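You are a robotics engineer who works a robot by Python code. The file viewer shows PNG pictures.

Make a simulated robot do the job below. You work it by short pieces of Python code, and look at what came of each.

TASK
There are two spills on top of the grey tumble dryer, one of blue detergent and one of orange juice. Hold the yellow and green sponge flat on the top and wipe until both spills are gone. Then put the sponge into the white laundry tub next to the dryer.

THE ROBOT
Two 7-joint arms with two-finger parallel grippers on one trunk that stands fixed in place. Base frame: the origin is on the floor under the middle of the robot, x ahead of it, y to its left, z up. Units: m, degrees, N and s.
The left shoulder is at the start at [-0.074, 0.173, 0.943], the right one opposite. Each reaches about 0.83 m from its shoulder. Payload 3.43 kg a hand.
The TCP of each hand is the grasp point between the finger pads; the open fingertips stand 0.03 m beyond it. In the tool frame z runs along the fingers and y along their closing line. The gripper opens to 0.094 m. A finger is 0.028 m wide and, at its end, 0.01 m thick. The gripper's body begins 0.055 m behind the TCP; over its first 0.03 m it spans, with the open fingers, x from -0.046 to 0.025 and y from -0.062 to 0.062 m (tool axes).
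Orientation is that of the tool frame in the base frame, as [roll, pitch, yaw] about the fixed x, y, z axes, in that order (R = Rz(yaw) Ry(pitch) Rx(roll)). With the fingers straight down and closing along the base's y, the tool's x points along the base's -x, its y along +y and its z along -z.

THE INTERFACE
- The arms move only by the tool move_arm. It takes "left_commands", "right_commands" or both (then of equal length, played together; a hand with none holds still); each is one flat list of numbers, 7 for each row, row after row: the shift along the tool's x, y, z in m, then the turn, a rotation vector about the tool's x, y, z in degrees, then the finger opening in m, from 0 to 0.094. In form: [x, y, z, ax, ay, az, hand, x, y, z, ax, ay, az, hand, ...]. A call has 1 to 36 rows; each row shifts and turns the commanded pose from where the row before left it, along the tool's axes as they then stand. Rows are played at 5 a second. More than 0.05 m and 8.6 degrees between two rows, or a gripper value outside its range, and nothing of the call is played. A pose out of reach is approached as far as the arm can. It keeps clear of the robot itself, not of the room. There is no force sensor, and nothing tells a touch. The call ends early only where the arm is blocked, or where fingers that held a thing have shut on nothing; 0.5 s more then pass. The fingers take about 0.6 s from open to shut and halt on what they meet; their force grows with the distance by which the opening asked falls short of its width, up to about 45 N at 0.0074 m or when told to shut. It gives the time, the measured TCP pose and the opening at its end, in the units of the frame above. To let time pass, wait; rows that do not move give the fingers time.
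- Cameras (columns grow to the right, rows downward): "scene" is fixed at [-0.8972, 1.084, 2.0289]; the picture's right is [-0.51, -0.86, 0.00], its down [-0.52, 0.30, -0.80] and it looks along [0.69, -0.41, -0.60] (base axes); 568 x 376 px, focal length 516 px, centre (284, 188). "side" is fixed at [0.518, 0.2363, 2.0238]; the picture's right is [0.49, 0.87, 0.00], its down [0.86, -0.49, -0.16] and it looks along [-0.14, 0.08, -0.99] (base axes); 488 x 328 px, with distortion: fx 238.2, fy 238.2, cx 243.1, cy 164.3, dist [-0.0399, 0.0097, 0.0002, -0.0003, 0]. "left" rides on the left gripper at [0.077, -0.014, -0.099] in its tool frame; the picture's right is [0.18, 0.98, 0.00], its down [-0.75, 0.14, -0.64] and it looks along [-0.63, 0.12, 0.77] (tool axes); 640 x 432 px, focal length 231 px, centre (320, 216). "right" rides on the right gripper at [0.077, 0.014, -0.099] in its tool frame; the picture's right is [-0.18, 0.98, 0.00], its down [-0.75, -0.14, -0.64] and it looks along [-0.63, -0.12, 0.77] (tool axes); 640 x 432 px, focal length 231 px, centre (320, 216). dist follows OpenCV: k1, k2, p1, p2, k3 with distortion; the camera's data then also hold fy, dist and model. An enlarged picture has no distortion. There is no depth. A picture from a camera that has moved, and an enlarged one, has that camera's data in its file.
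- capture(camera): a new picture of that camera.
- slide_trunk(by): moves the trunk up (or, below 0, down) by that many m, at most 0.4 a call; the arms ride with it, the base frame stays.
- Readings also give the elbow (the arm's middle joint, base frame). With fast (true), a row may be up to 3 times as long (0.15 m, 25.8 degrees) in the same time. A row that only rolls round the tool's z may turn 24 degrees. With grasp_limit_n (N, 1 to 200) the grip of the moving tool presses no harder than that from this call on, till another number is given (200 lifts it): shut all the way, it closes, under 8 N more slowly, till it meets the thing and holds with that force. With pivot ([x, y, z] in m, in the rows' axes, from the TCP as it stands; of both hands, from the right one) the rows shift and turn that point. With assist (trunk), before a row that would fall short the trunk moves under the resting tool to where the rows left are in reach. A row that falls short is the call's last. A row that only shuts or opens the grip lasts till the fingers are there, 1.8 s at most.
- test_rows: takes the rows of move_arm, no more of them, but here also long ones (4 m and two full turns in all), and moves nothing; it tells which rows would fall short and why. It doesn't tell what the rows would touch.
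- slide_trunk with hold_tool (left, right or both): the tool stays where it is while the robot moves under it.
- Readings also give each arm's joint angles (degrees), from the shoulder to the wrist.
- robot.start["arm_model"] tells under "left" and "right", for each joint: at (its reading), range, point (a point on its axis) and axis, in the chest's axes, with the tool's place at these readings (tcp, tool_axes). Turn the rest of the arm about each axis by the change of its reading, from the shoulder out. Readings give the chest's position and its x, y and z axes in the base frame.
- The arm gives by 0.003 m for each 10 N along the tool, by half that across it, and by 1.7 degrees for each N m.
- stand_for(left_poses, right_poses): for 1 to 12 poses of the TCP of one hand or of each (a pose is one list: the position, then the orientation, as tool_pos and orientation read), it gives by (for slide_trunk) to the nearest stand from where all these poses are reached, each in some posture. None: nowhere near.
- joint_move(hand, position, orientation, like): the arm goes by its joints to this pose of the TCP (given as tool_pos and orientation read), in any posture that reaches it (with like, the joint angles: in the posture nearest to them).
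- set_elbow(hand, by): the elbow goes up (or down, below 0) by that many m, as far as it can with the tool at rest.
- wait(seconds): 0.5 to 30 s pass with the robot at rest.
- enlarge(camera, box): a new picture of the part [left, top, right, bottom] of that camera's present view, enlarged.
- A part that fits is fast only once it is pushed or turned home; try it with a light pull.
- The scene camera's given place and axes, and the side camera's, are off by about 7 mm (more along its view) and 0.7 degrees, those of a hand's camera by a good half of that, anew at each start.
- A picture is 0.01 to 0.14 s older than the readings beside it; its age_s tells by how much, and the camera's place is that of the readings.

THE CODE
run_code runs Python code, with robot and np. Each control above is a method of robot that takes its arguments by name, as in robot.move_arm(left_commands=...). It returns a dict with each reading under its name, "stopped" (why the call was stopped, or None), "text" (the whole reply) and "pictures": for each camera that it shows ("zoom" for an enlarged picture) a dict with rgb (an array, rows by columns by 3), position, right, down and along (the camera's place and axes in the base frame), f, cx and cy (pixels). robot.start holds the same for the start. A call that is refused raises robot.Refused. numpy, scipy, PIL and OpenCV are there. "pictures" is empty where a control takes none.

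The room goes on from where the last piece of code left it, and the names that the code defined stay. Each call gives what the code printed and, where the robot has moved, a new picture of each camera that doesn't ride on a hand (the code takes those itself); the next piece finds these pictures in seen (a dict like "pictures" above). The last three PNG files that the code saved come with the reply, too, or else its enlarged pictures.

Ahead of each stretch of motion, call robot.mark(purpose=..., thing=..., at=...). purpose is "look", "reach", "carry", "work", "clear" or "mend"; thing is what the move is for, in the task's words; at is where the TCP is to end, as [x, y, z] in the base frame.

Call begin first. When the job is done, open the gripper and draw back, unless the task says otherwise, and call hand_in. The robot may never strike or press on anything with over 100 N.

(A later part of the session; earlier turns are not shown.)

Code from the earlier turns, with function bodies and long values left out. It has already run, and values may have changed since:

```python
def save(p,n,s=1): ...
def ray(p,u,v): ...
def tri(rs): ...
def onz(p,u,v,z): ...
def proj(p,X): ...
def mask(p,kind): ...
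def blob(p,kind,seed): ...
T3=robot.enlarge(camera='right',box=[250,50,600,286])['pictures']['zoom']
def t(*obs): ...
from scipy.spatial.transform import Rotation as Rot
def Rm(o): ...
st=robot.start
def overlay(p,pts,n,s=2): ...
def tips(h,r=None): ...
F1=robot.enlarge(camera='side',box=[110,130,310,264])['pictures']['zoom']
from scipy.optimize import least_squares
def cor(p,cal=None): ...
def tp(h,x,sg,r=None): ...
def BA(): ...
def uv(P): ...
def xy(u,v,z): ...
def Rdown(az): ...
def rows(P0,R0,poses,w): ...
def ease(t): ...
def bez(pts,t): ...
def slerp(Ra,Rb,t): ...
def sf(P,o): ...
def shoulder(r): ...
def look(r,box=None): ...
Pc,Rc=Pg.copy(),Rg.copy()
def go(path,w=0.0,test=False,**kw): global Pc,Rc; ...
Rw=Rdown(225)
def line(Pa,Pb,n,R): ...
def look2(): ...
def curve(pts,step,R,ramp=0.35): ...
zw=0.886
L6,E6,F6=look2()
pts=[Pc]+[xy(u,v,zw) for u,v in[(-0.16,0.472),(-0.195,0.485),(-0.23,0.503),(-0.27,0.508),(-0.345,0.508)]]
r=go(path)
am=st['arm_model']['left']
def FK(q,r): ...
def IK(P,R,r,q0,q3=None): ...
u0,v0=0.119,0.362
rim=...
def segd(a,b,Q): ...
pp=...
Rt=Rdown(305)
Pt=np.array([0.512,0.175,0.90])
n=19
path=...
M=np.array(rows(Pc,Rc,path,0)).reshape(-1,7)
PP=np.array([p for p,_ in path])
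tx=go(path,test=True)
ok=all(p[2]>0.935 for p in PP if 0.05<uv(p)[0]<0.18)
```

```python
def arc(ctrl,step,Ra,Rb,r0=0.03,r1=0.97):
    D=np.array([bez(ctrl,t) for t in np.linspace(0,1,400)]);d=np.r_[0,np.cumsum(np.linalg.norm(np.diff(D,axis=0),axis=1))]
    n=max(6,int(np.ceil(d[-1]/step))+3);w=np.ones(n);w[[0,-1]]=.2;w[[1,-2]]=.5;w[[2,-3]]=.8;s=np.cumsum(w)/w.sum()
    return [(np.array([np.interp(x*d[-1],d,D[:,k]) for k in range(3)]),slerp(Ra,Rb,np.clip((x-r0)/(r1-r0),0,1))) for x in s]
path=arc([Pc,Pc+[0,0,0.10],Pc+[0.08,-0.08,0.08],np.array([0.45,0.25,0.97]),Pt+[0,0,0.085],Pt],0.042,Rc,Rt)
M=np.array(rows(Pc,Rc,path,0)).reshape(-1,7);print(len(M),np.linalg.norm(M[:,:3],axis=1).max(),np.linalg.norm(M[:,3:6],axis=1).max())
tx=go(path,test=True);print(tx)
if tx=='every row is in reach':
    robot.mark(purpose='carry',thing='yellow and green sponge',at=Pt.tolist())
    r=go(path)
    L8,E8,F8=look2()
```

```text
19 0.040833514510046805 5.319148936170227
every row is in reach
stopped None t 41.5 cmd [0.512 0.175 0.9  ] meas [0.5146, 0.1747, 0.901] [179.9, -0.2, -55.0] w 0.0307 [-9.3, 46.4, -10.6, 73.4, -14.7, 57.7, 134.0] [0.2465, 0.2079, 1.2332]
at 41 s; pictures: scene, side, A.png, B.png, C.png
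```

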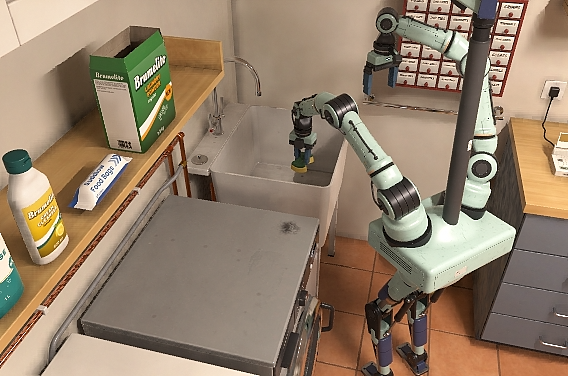

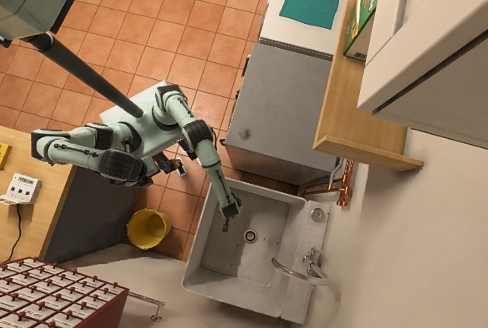

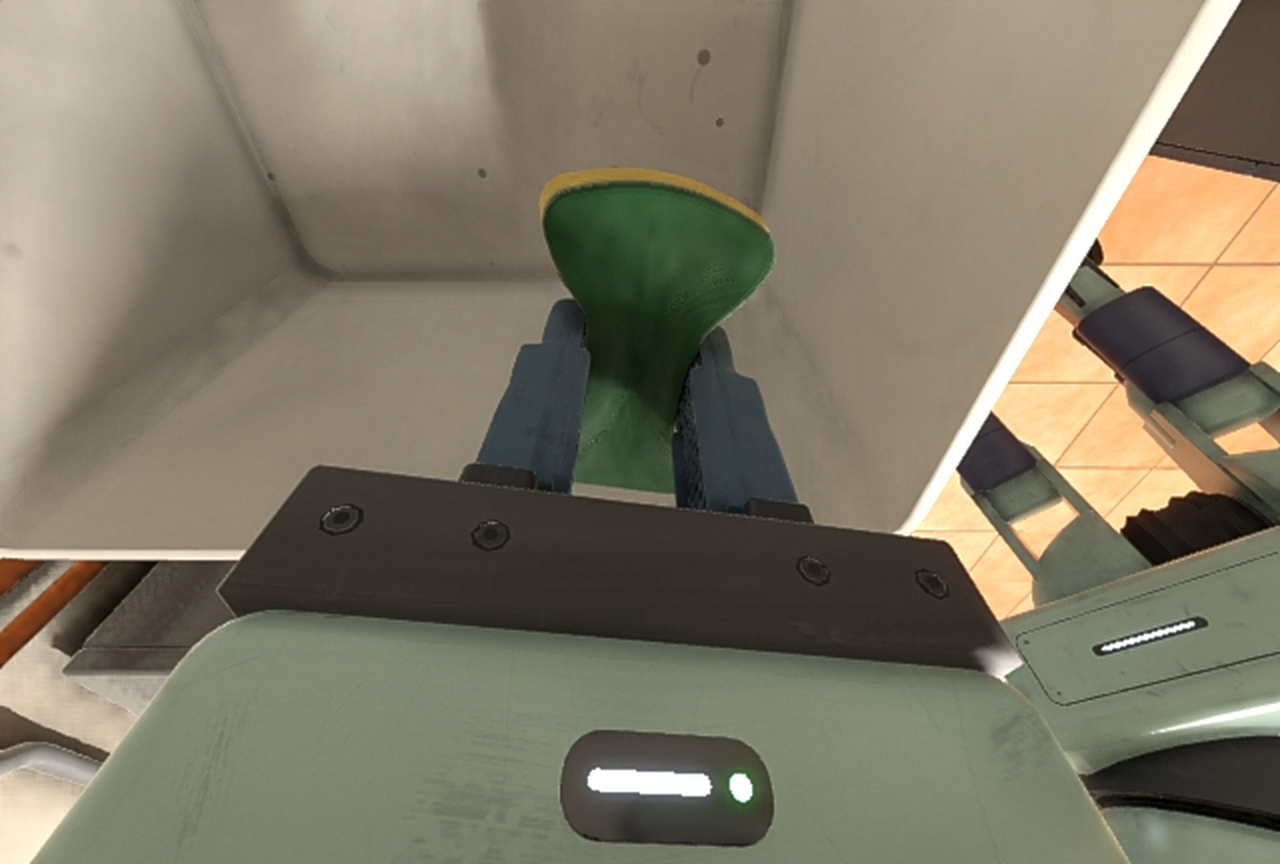

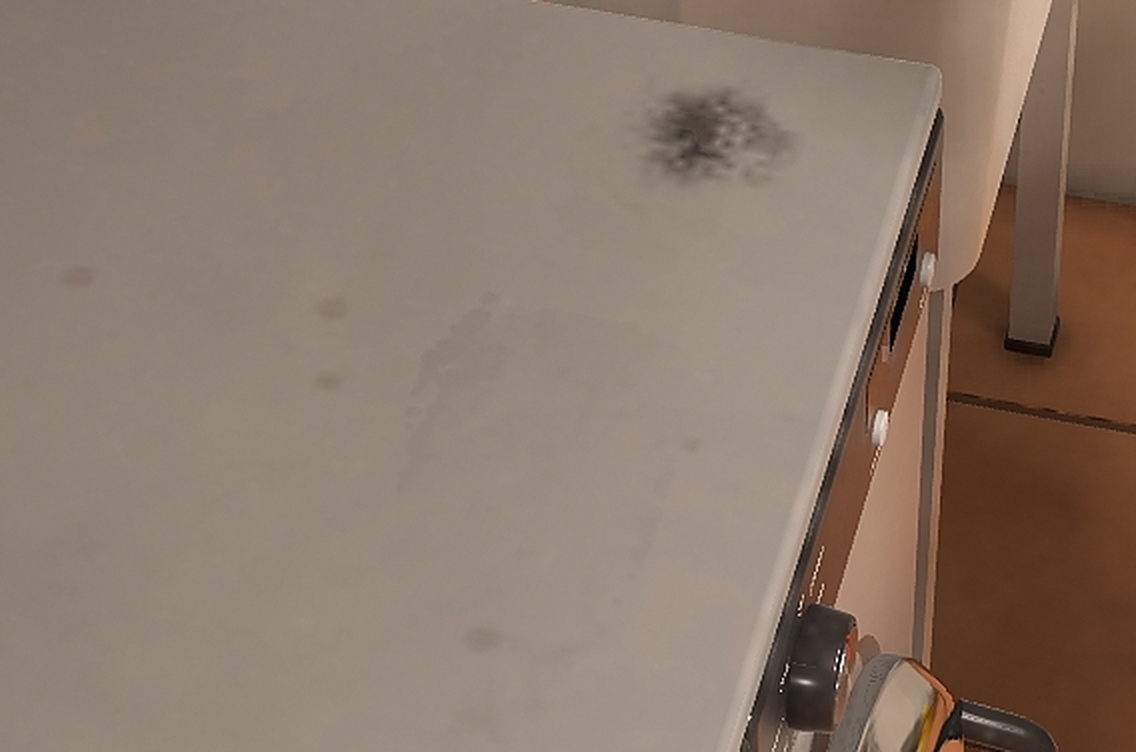

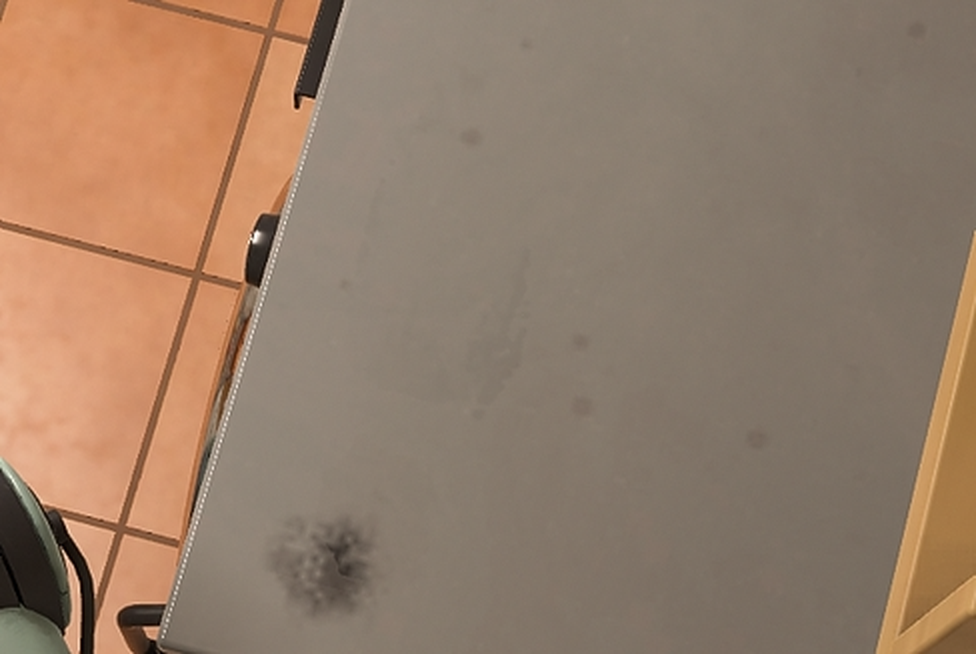

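```python
for q1,q2 in [((482,173),(896,484)),((703,57),(699,511)),((719,122),(694,467))]:
    print(tri([ray(cor(L8),q1[0]/2,q1[1]/2),ray(cor(F1),q2[0]/2.5,q2[1]/2.5)]),onz(cor(L8),q1[0]/2,q1[1]/2,.55),onz(cor(F1),q2[0]/2.5,q2[1]/2.5,.55))
print(tri([ray(cor(L8),241,86.5),ray(cor(T3),300,192)]))
for q in [(100,549),(900,530),(1050,285),(1190,30)]: print(uv(onz(cor(L8),q[0]/2,q[1]/2,.858)))
Pd=np.array([0.512,0.168,0.591])
for q3 in (-35,-20,-10,0,10):
    q,e=IK(Pd,Rt,r,[0,80,-20,50,0,40,130],q3);pp,_,_=FK(q,r);print(np.round(q),pp[3],round(segd(pp[4],pp[5],rim),3))
path=arc([Pc,Pd],0.03,Rc,Rt)
print(len(path),go(path,test=True),r['chest position'])
```

```text
(array([0.6009, 0.2782, 0.5451]), array([0.0005, 0.0005])) [0.6001 0.2765 0.55  ] [0.6011 0.278  0.55  ]
(array([0.5261, 0.0909, 0.5459]), array([0.0004, 0.0004])) [0.5263 0.0907 0.55  ] [0.5262 0.0917 0.55  ]
(array([0.4853, 0.108 , 0.5486]), array([0.0003, 0.0003])) [0.4854 0.1077 0.55  ] [0.4854 0.1084 0.55  ]
(array([0.5997, 0.2753, 0.5542]), array([0.0002, 0.0002]))
[0.1161 0.7568]
[0.1343 0.3561]
[0.2571 0.3538]
[0.318  0.3564]
[ -7.  92. -35.  48.  23.  41. 115.] [0.2945 0.1445 1.0009] 0.061
[ -1.  89. -20.  48.  -0.  39. 126.] [0.2964 0.1705 1.0042] 0.072
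[  3.  88. -10.  48. -15.  40. 133.] [0.2959 0.1878 1.0027] 0.068
[  7.  88.   0.  48. -30.  42. 139.] [0.2939 0.2044 0.9984] 0.06
[ 11.  88.  10.  48. -43.  44. 144.] [0.2907 0.2198 0.9914] 0.051
14 every row is in reach [-0.0535, 0.0005, 1.0597]
at 41 s; pictures: scene, side
```

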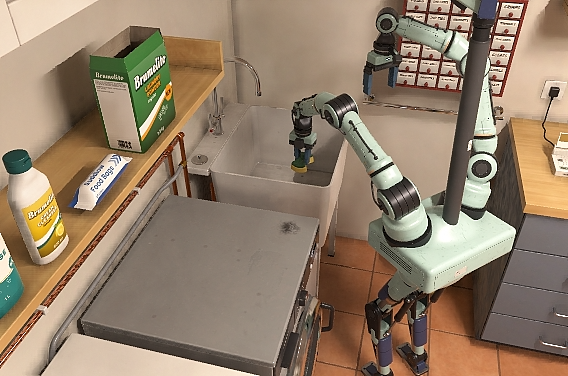

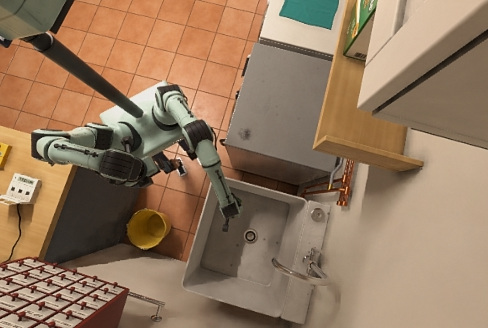

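```python
robot.mark(purpose='carry',thing='yellow and green sponge',at=Pd.tolist())
r=go(path)
pp,_,_=FK(r['left_joint angles'],r);print(segd(pp[4],pp[5],rim),r['chest position'])
L9=robot.capture(camera='left')['pictures']['left'];save(L9,'A.png',1.5)
save(robot.enlarge(camera='side',box=[170,150,290,230])['pictures']['zoom'],'B.png',2)
save(robot.enlarge(camera='right',box=[280,0,560,189])['pictures']['zoom'],'C.png',1.5)
```

```text
stopped None t 44.8 cmd [0.512 0.168 0.591] meas [0.5155, 0.1676, 0.5924] [-180.0, -0.2, -55.1] w 0.0309 [2.8, 88.6, -10.7, 46.5, -14.0, 40.3, 132.0] [0.2977, 0.1856, 1.0001]
0.06953026111745596 [-0.0535, 0.0004, 1.06]
at 45 s; pictures: scene, side, A.png, B.png, C.png
```

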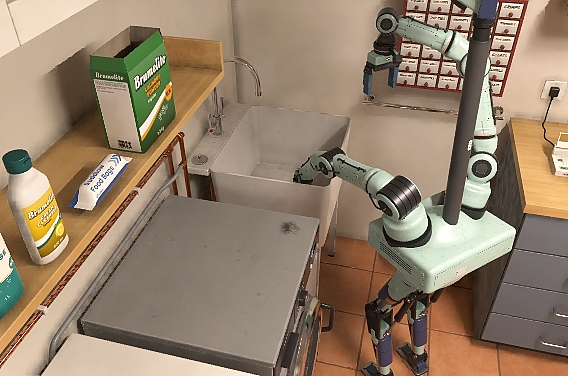

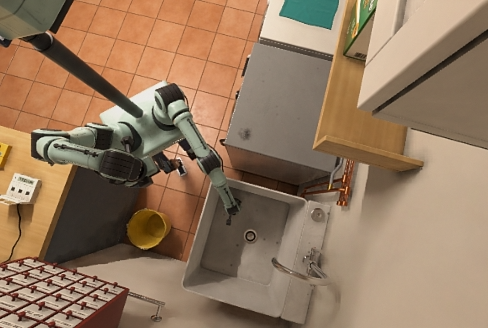

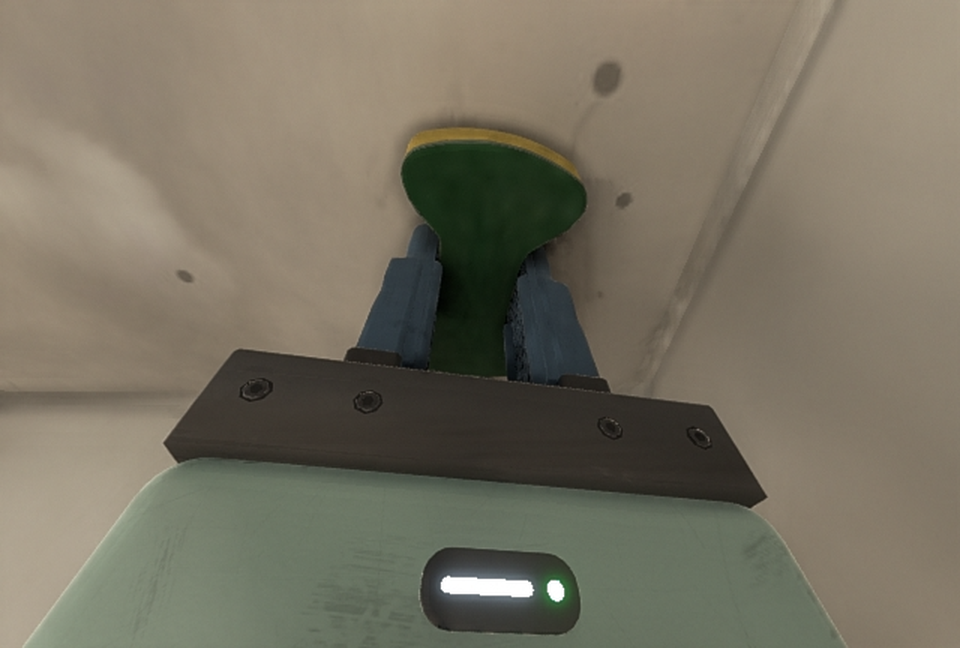

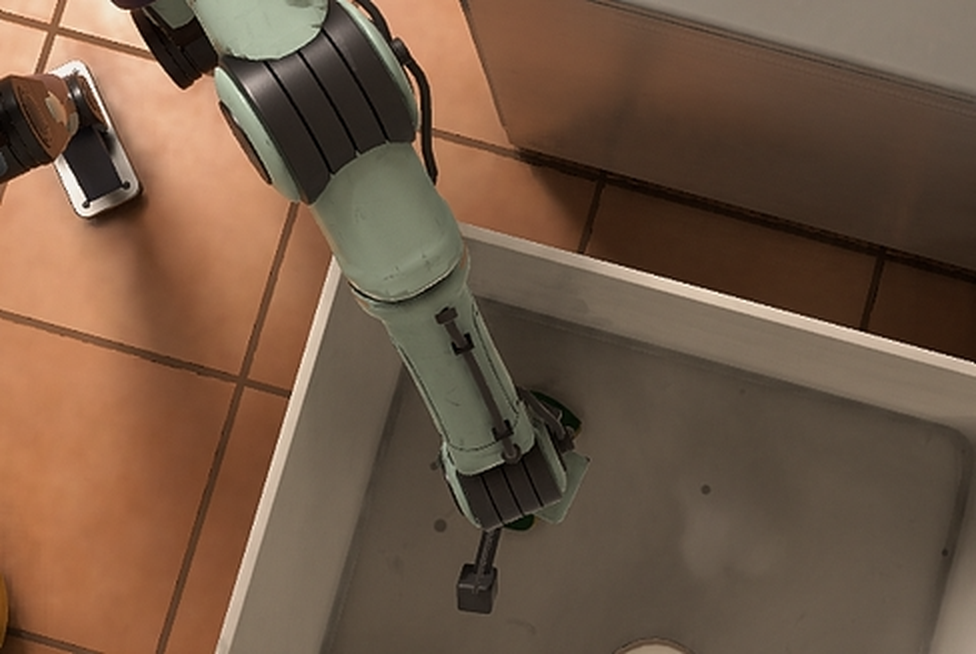

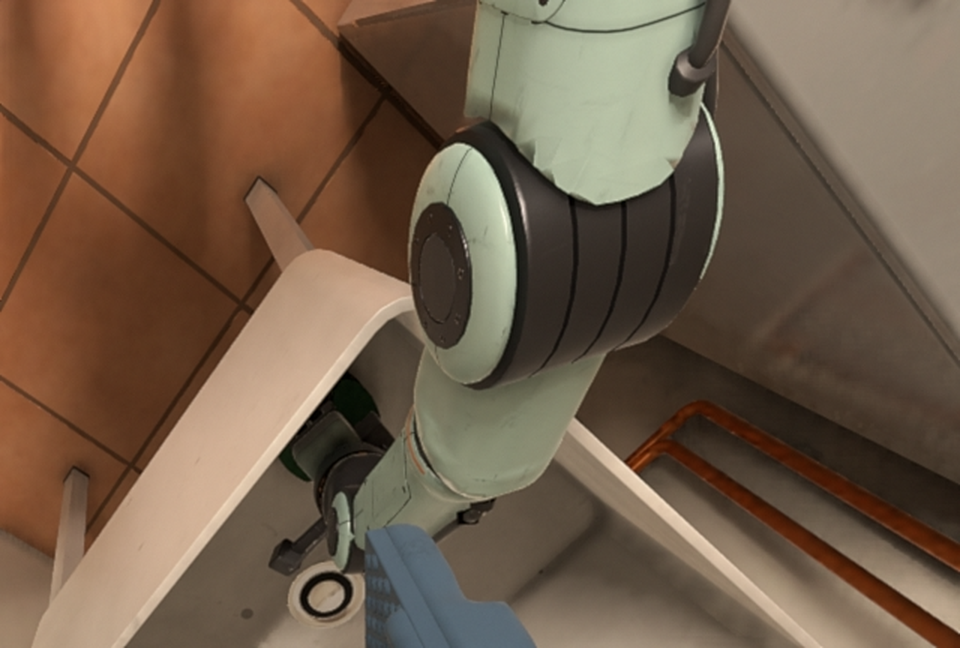

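```python
Pu=np.array([0.50,0.19,0.99])
path=[(Pc.copy(),Rc)]*2+arc([Pc,Pc+[0,0,0.25],Pu],0.04,Rc,Rt)
tx=go(path,w=0.09,test=True);print(tx)
if tx=='every row is in reach':
    robot.mark(purpose='clear',thing='yellow and green sponge',at=Pu.tolist())
    r=go(path,w=0.09)
    save(robot.capture(camera='left')['pictures']['left'],'A.png',1.5)
    save(robot.enlarge(camera='scene',box=[160,205,330,318])['pictures']['zoom'],'B.png',2)
    save(robot.enlarge(camera='side',box=[215,50,350,150])['pictures']['zoom'],'C.png',2)
```

```text
every row is in reach
stopped None t 48.7 cmd [0.5  0.19 0.99] meas [0.5045, 0.1907, 0.9902] [179.9, -0.2, -55.1] w 0.0898 [-11.5, 37.7, -11.0, 71.9, -14.5, 68.1, 132.2] [0.2154, 0.2154, 1.2713]
at 49 s; pictures: scene, side, A.png, B.png, C.png
```

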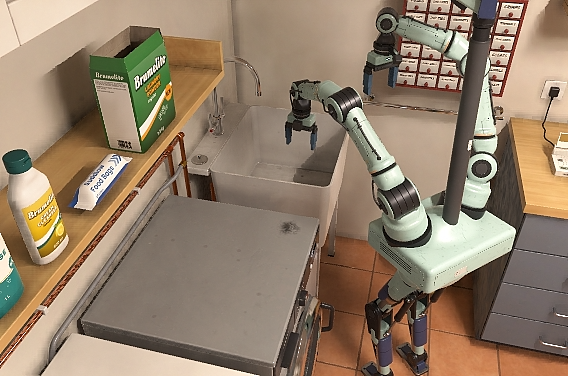

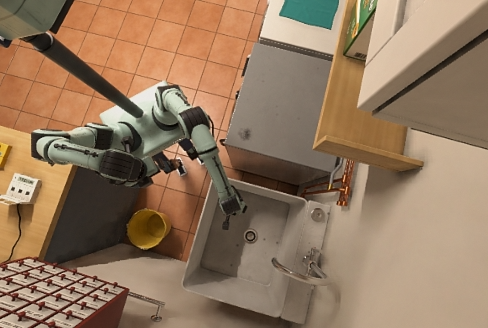

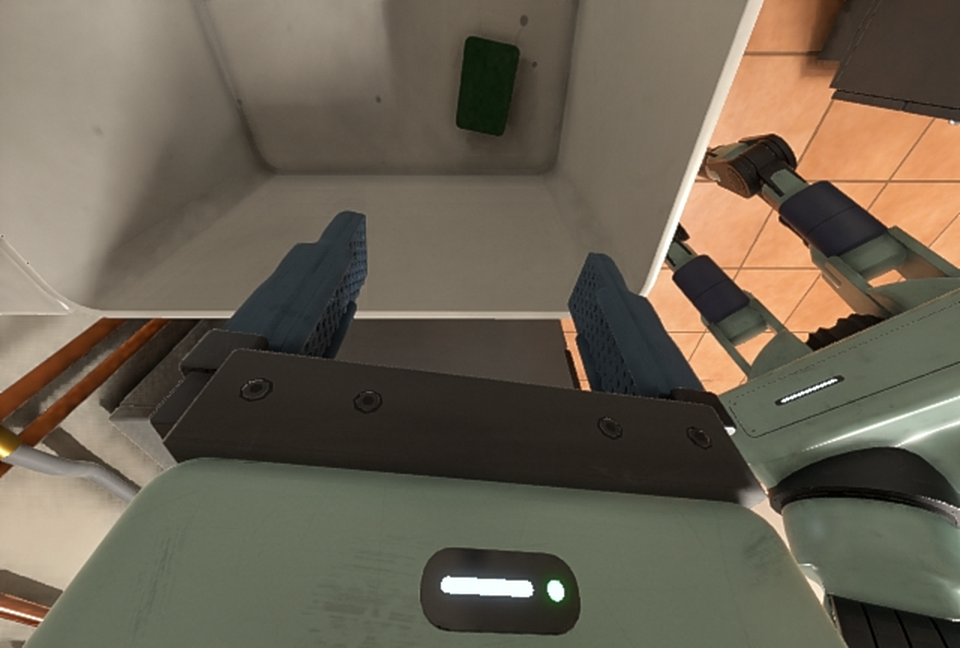

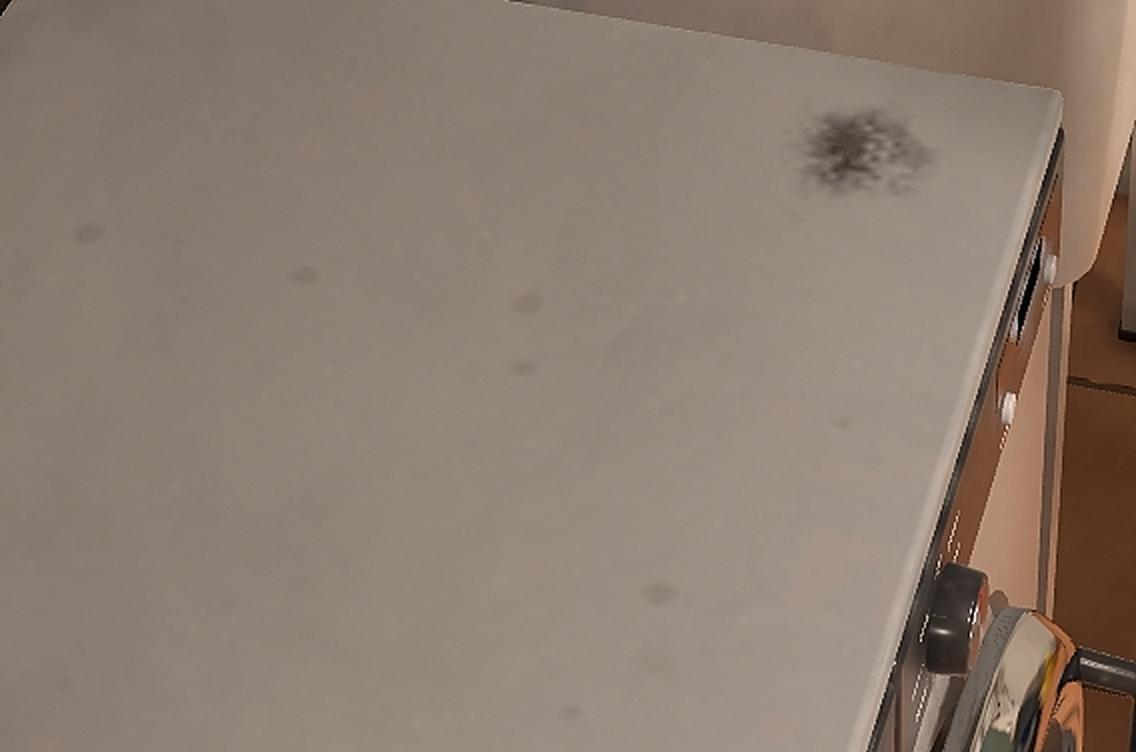

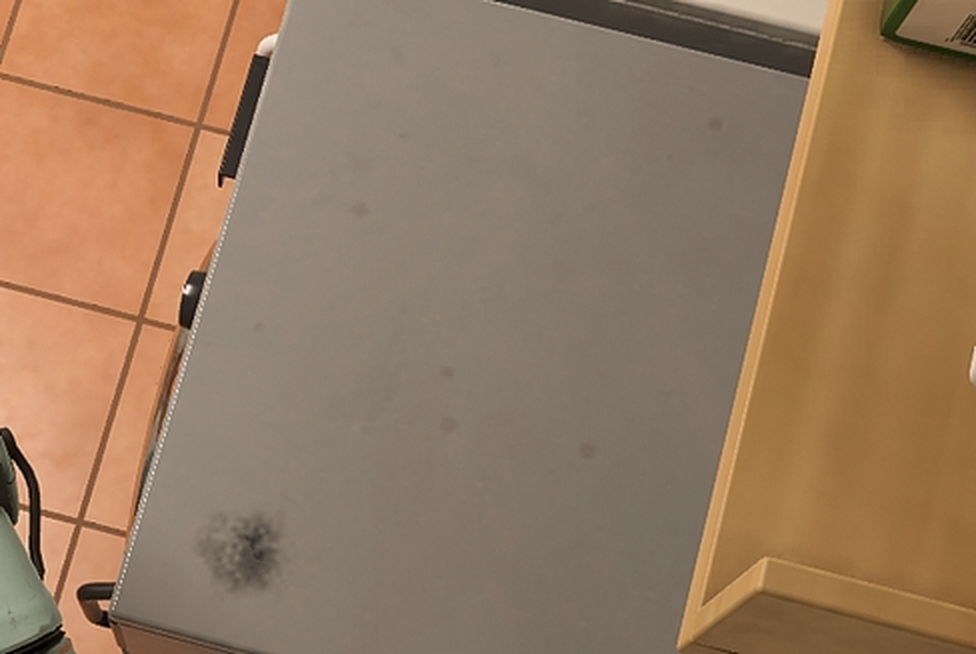

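Request:
hand_in()

```text
Handed in.
```

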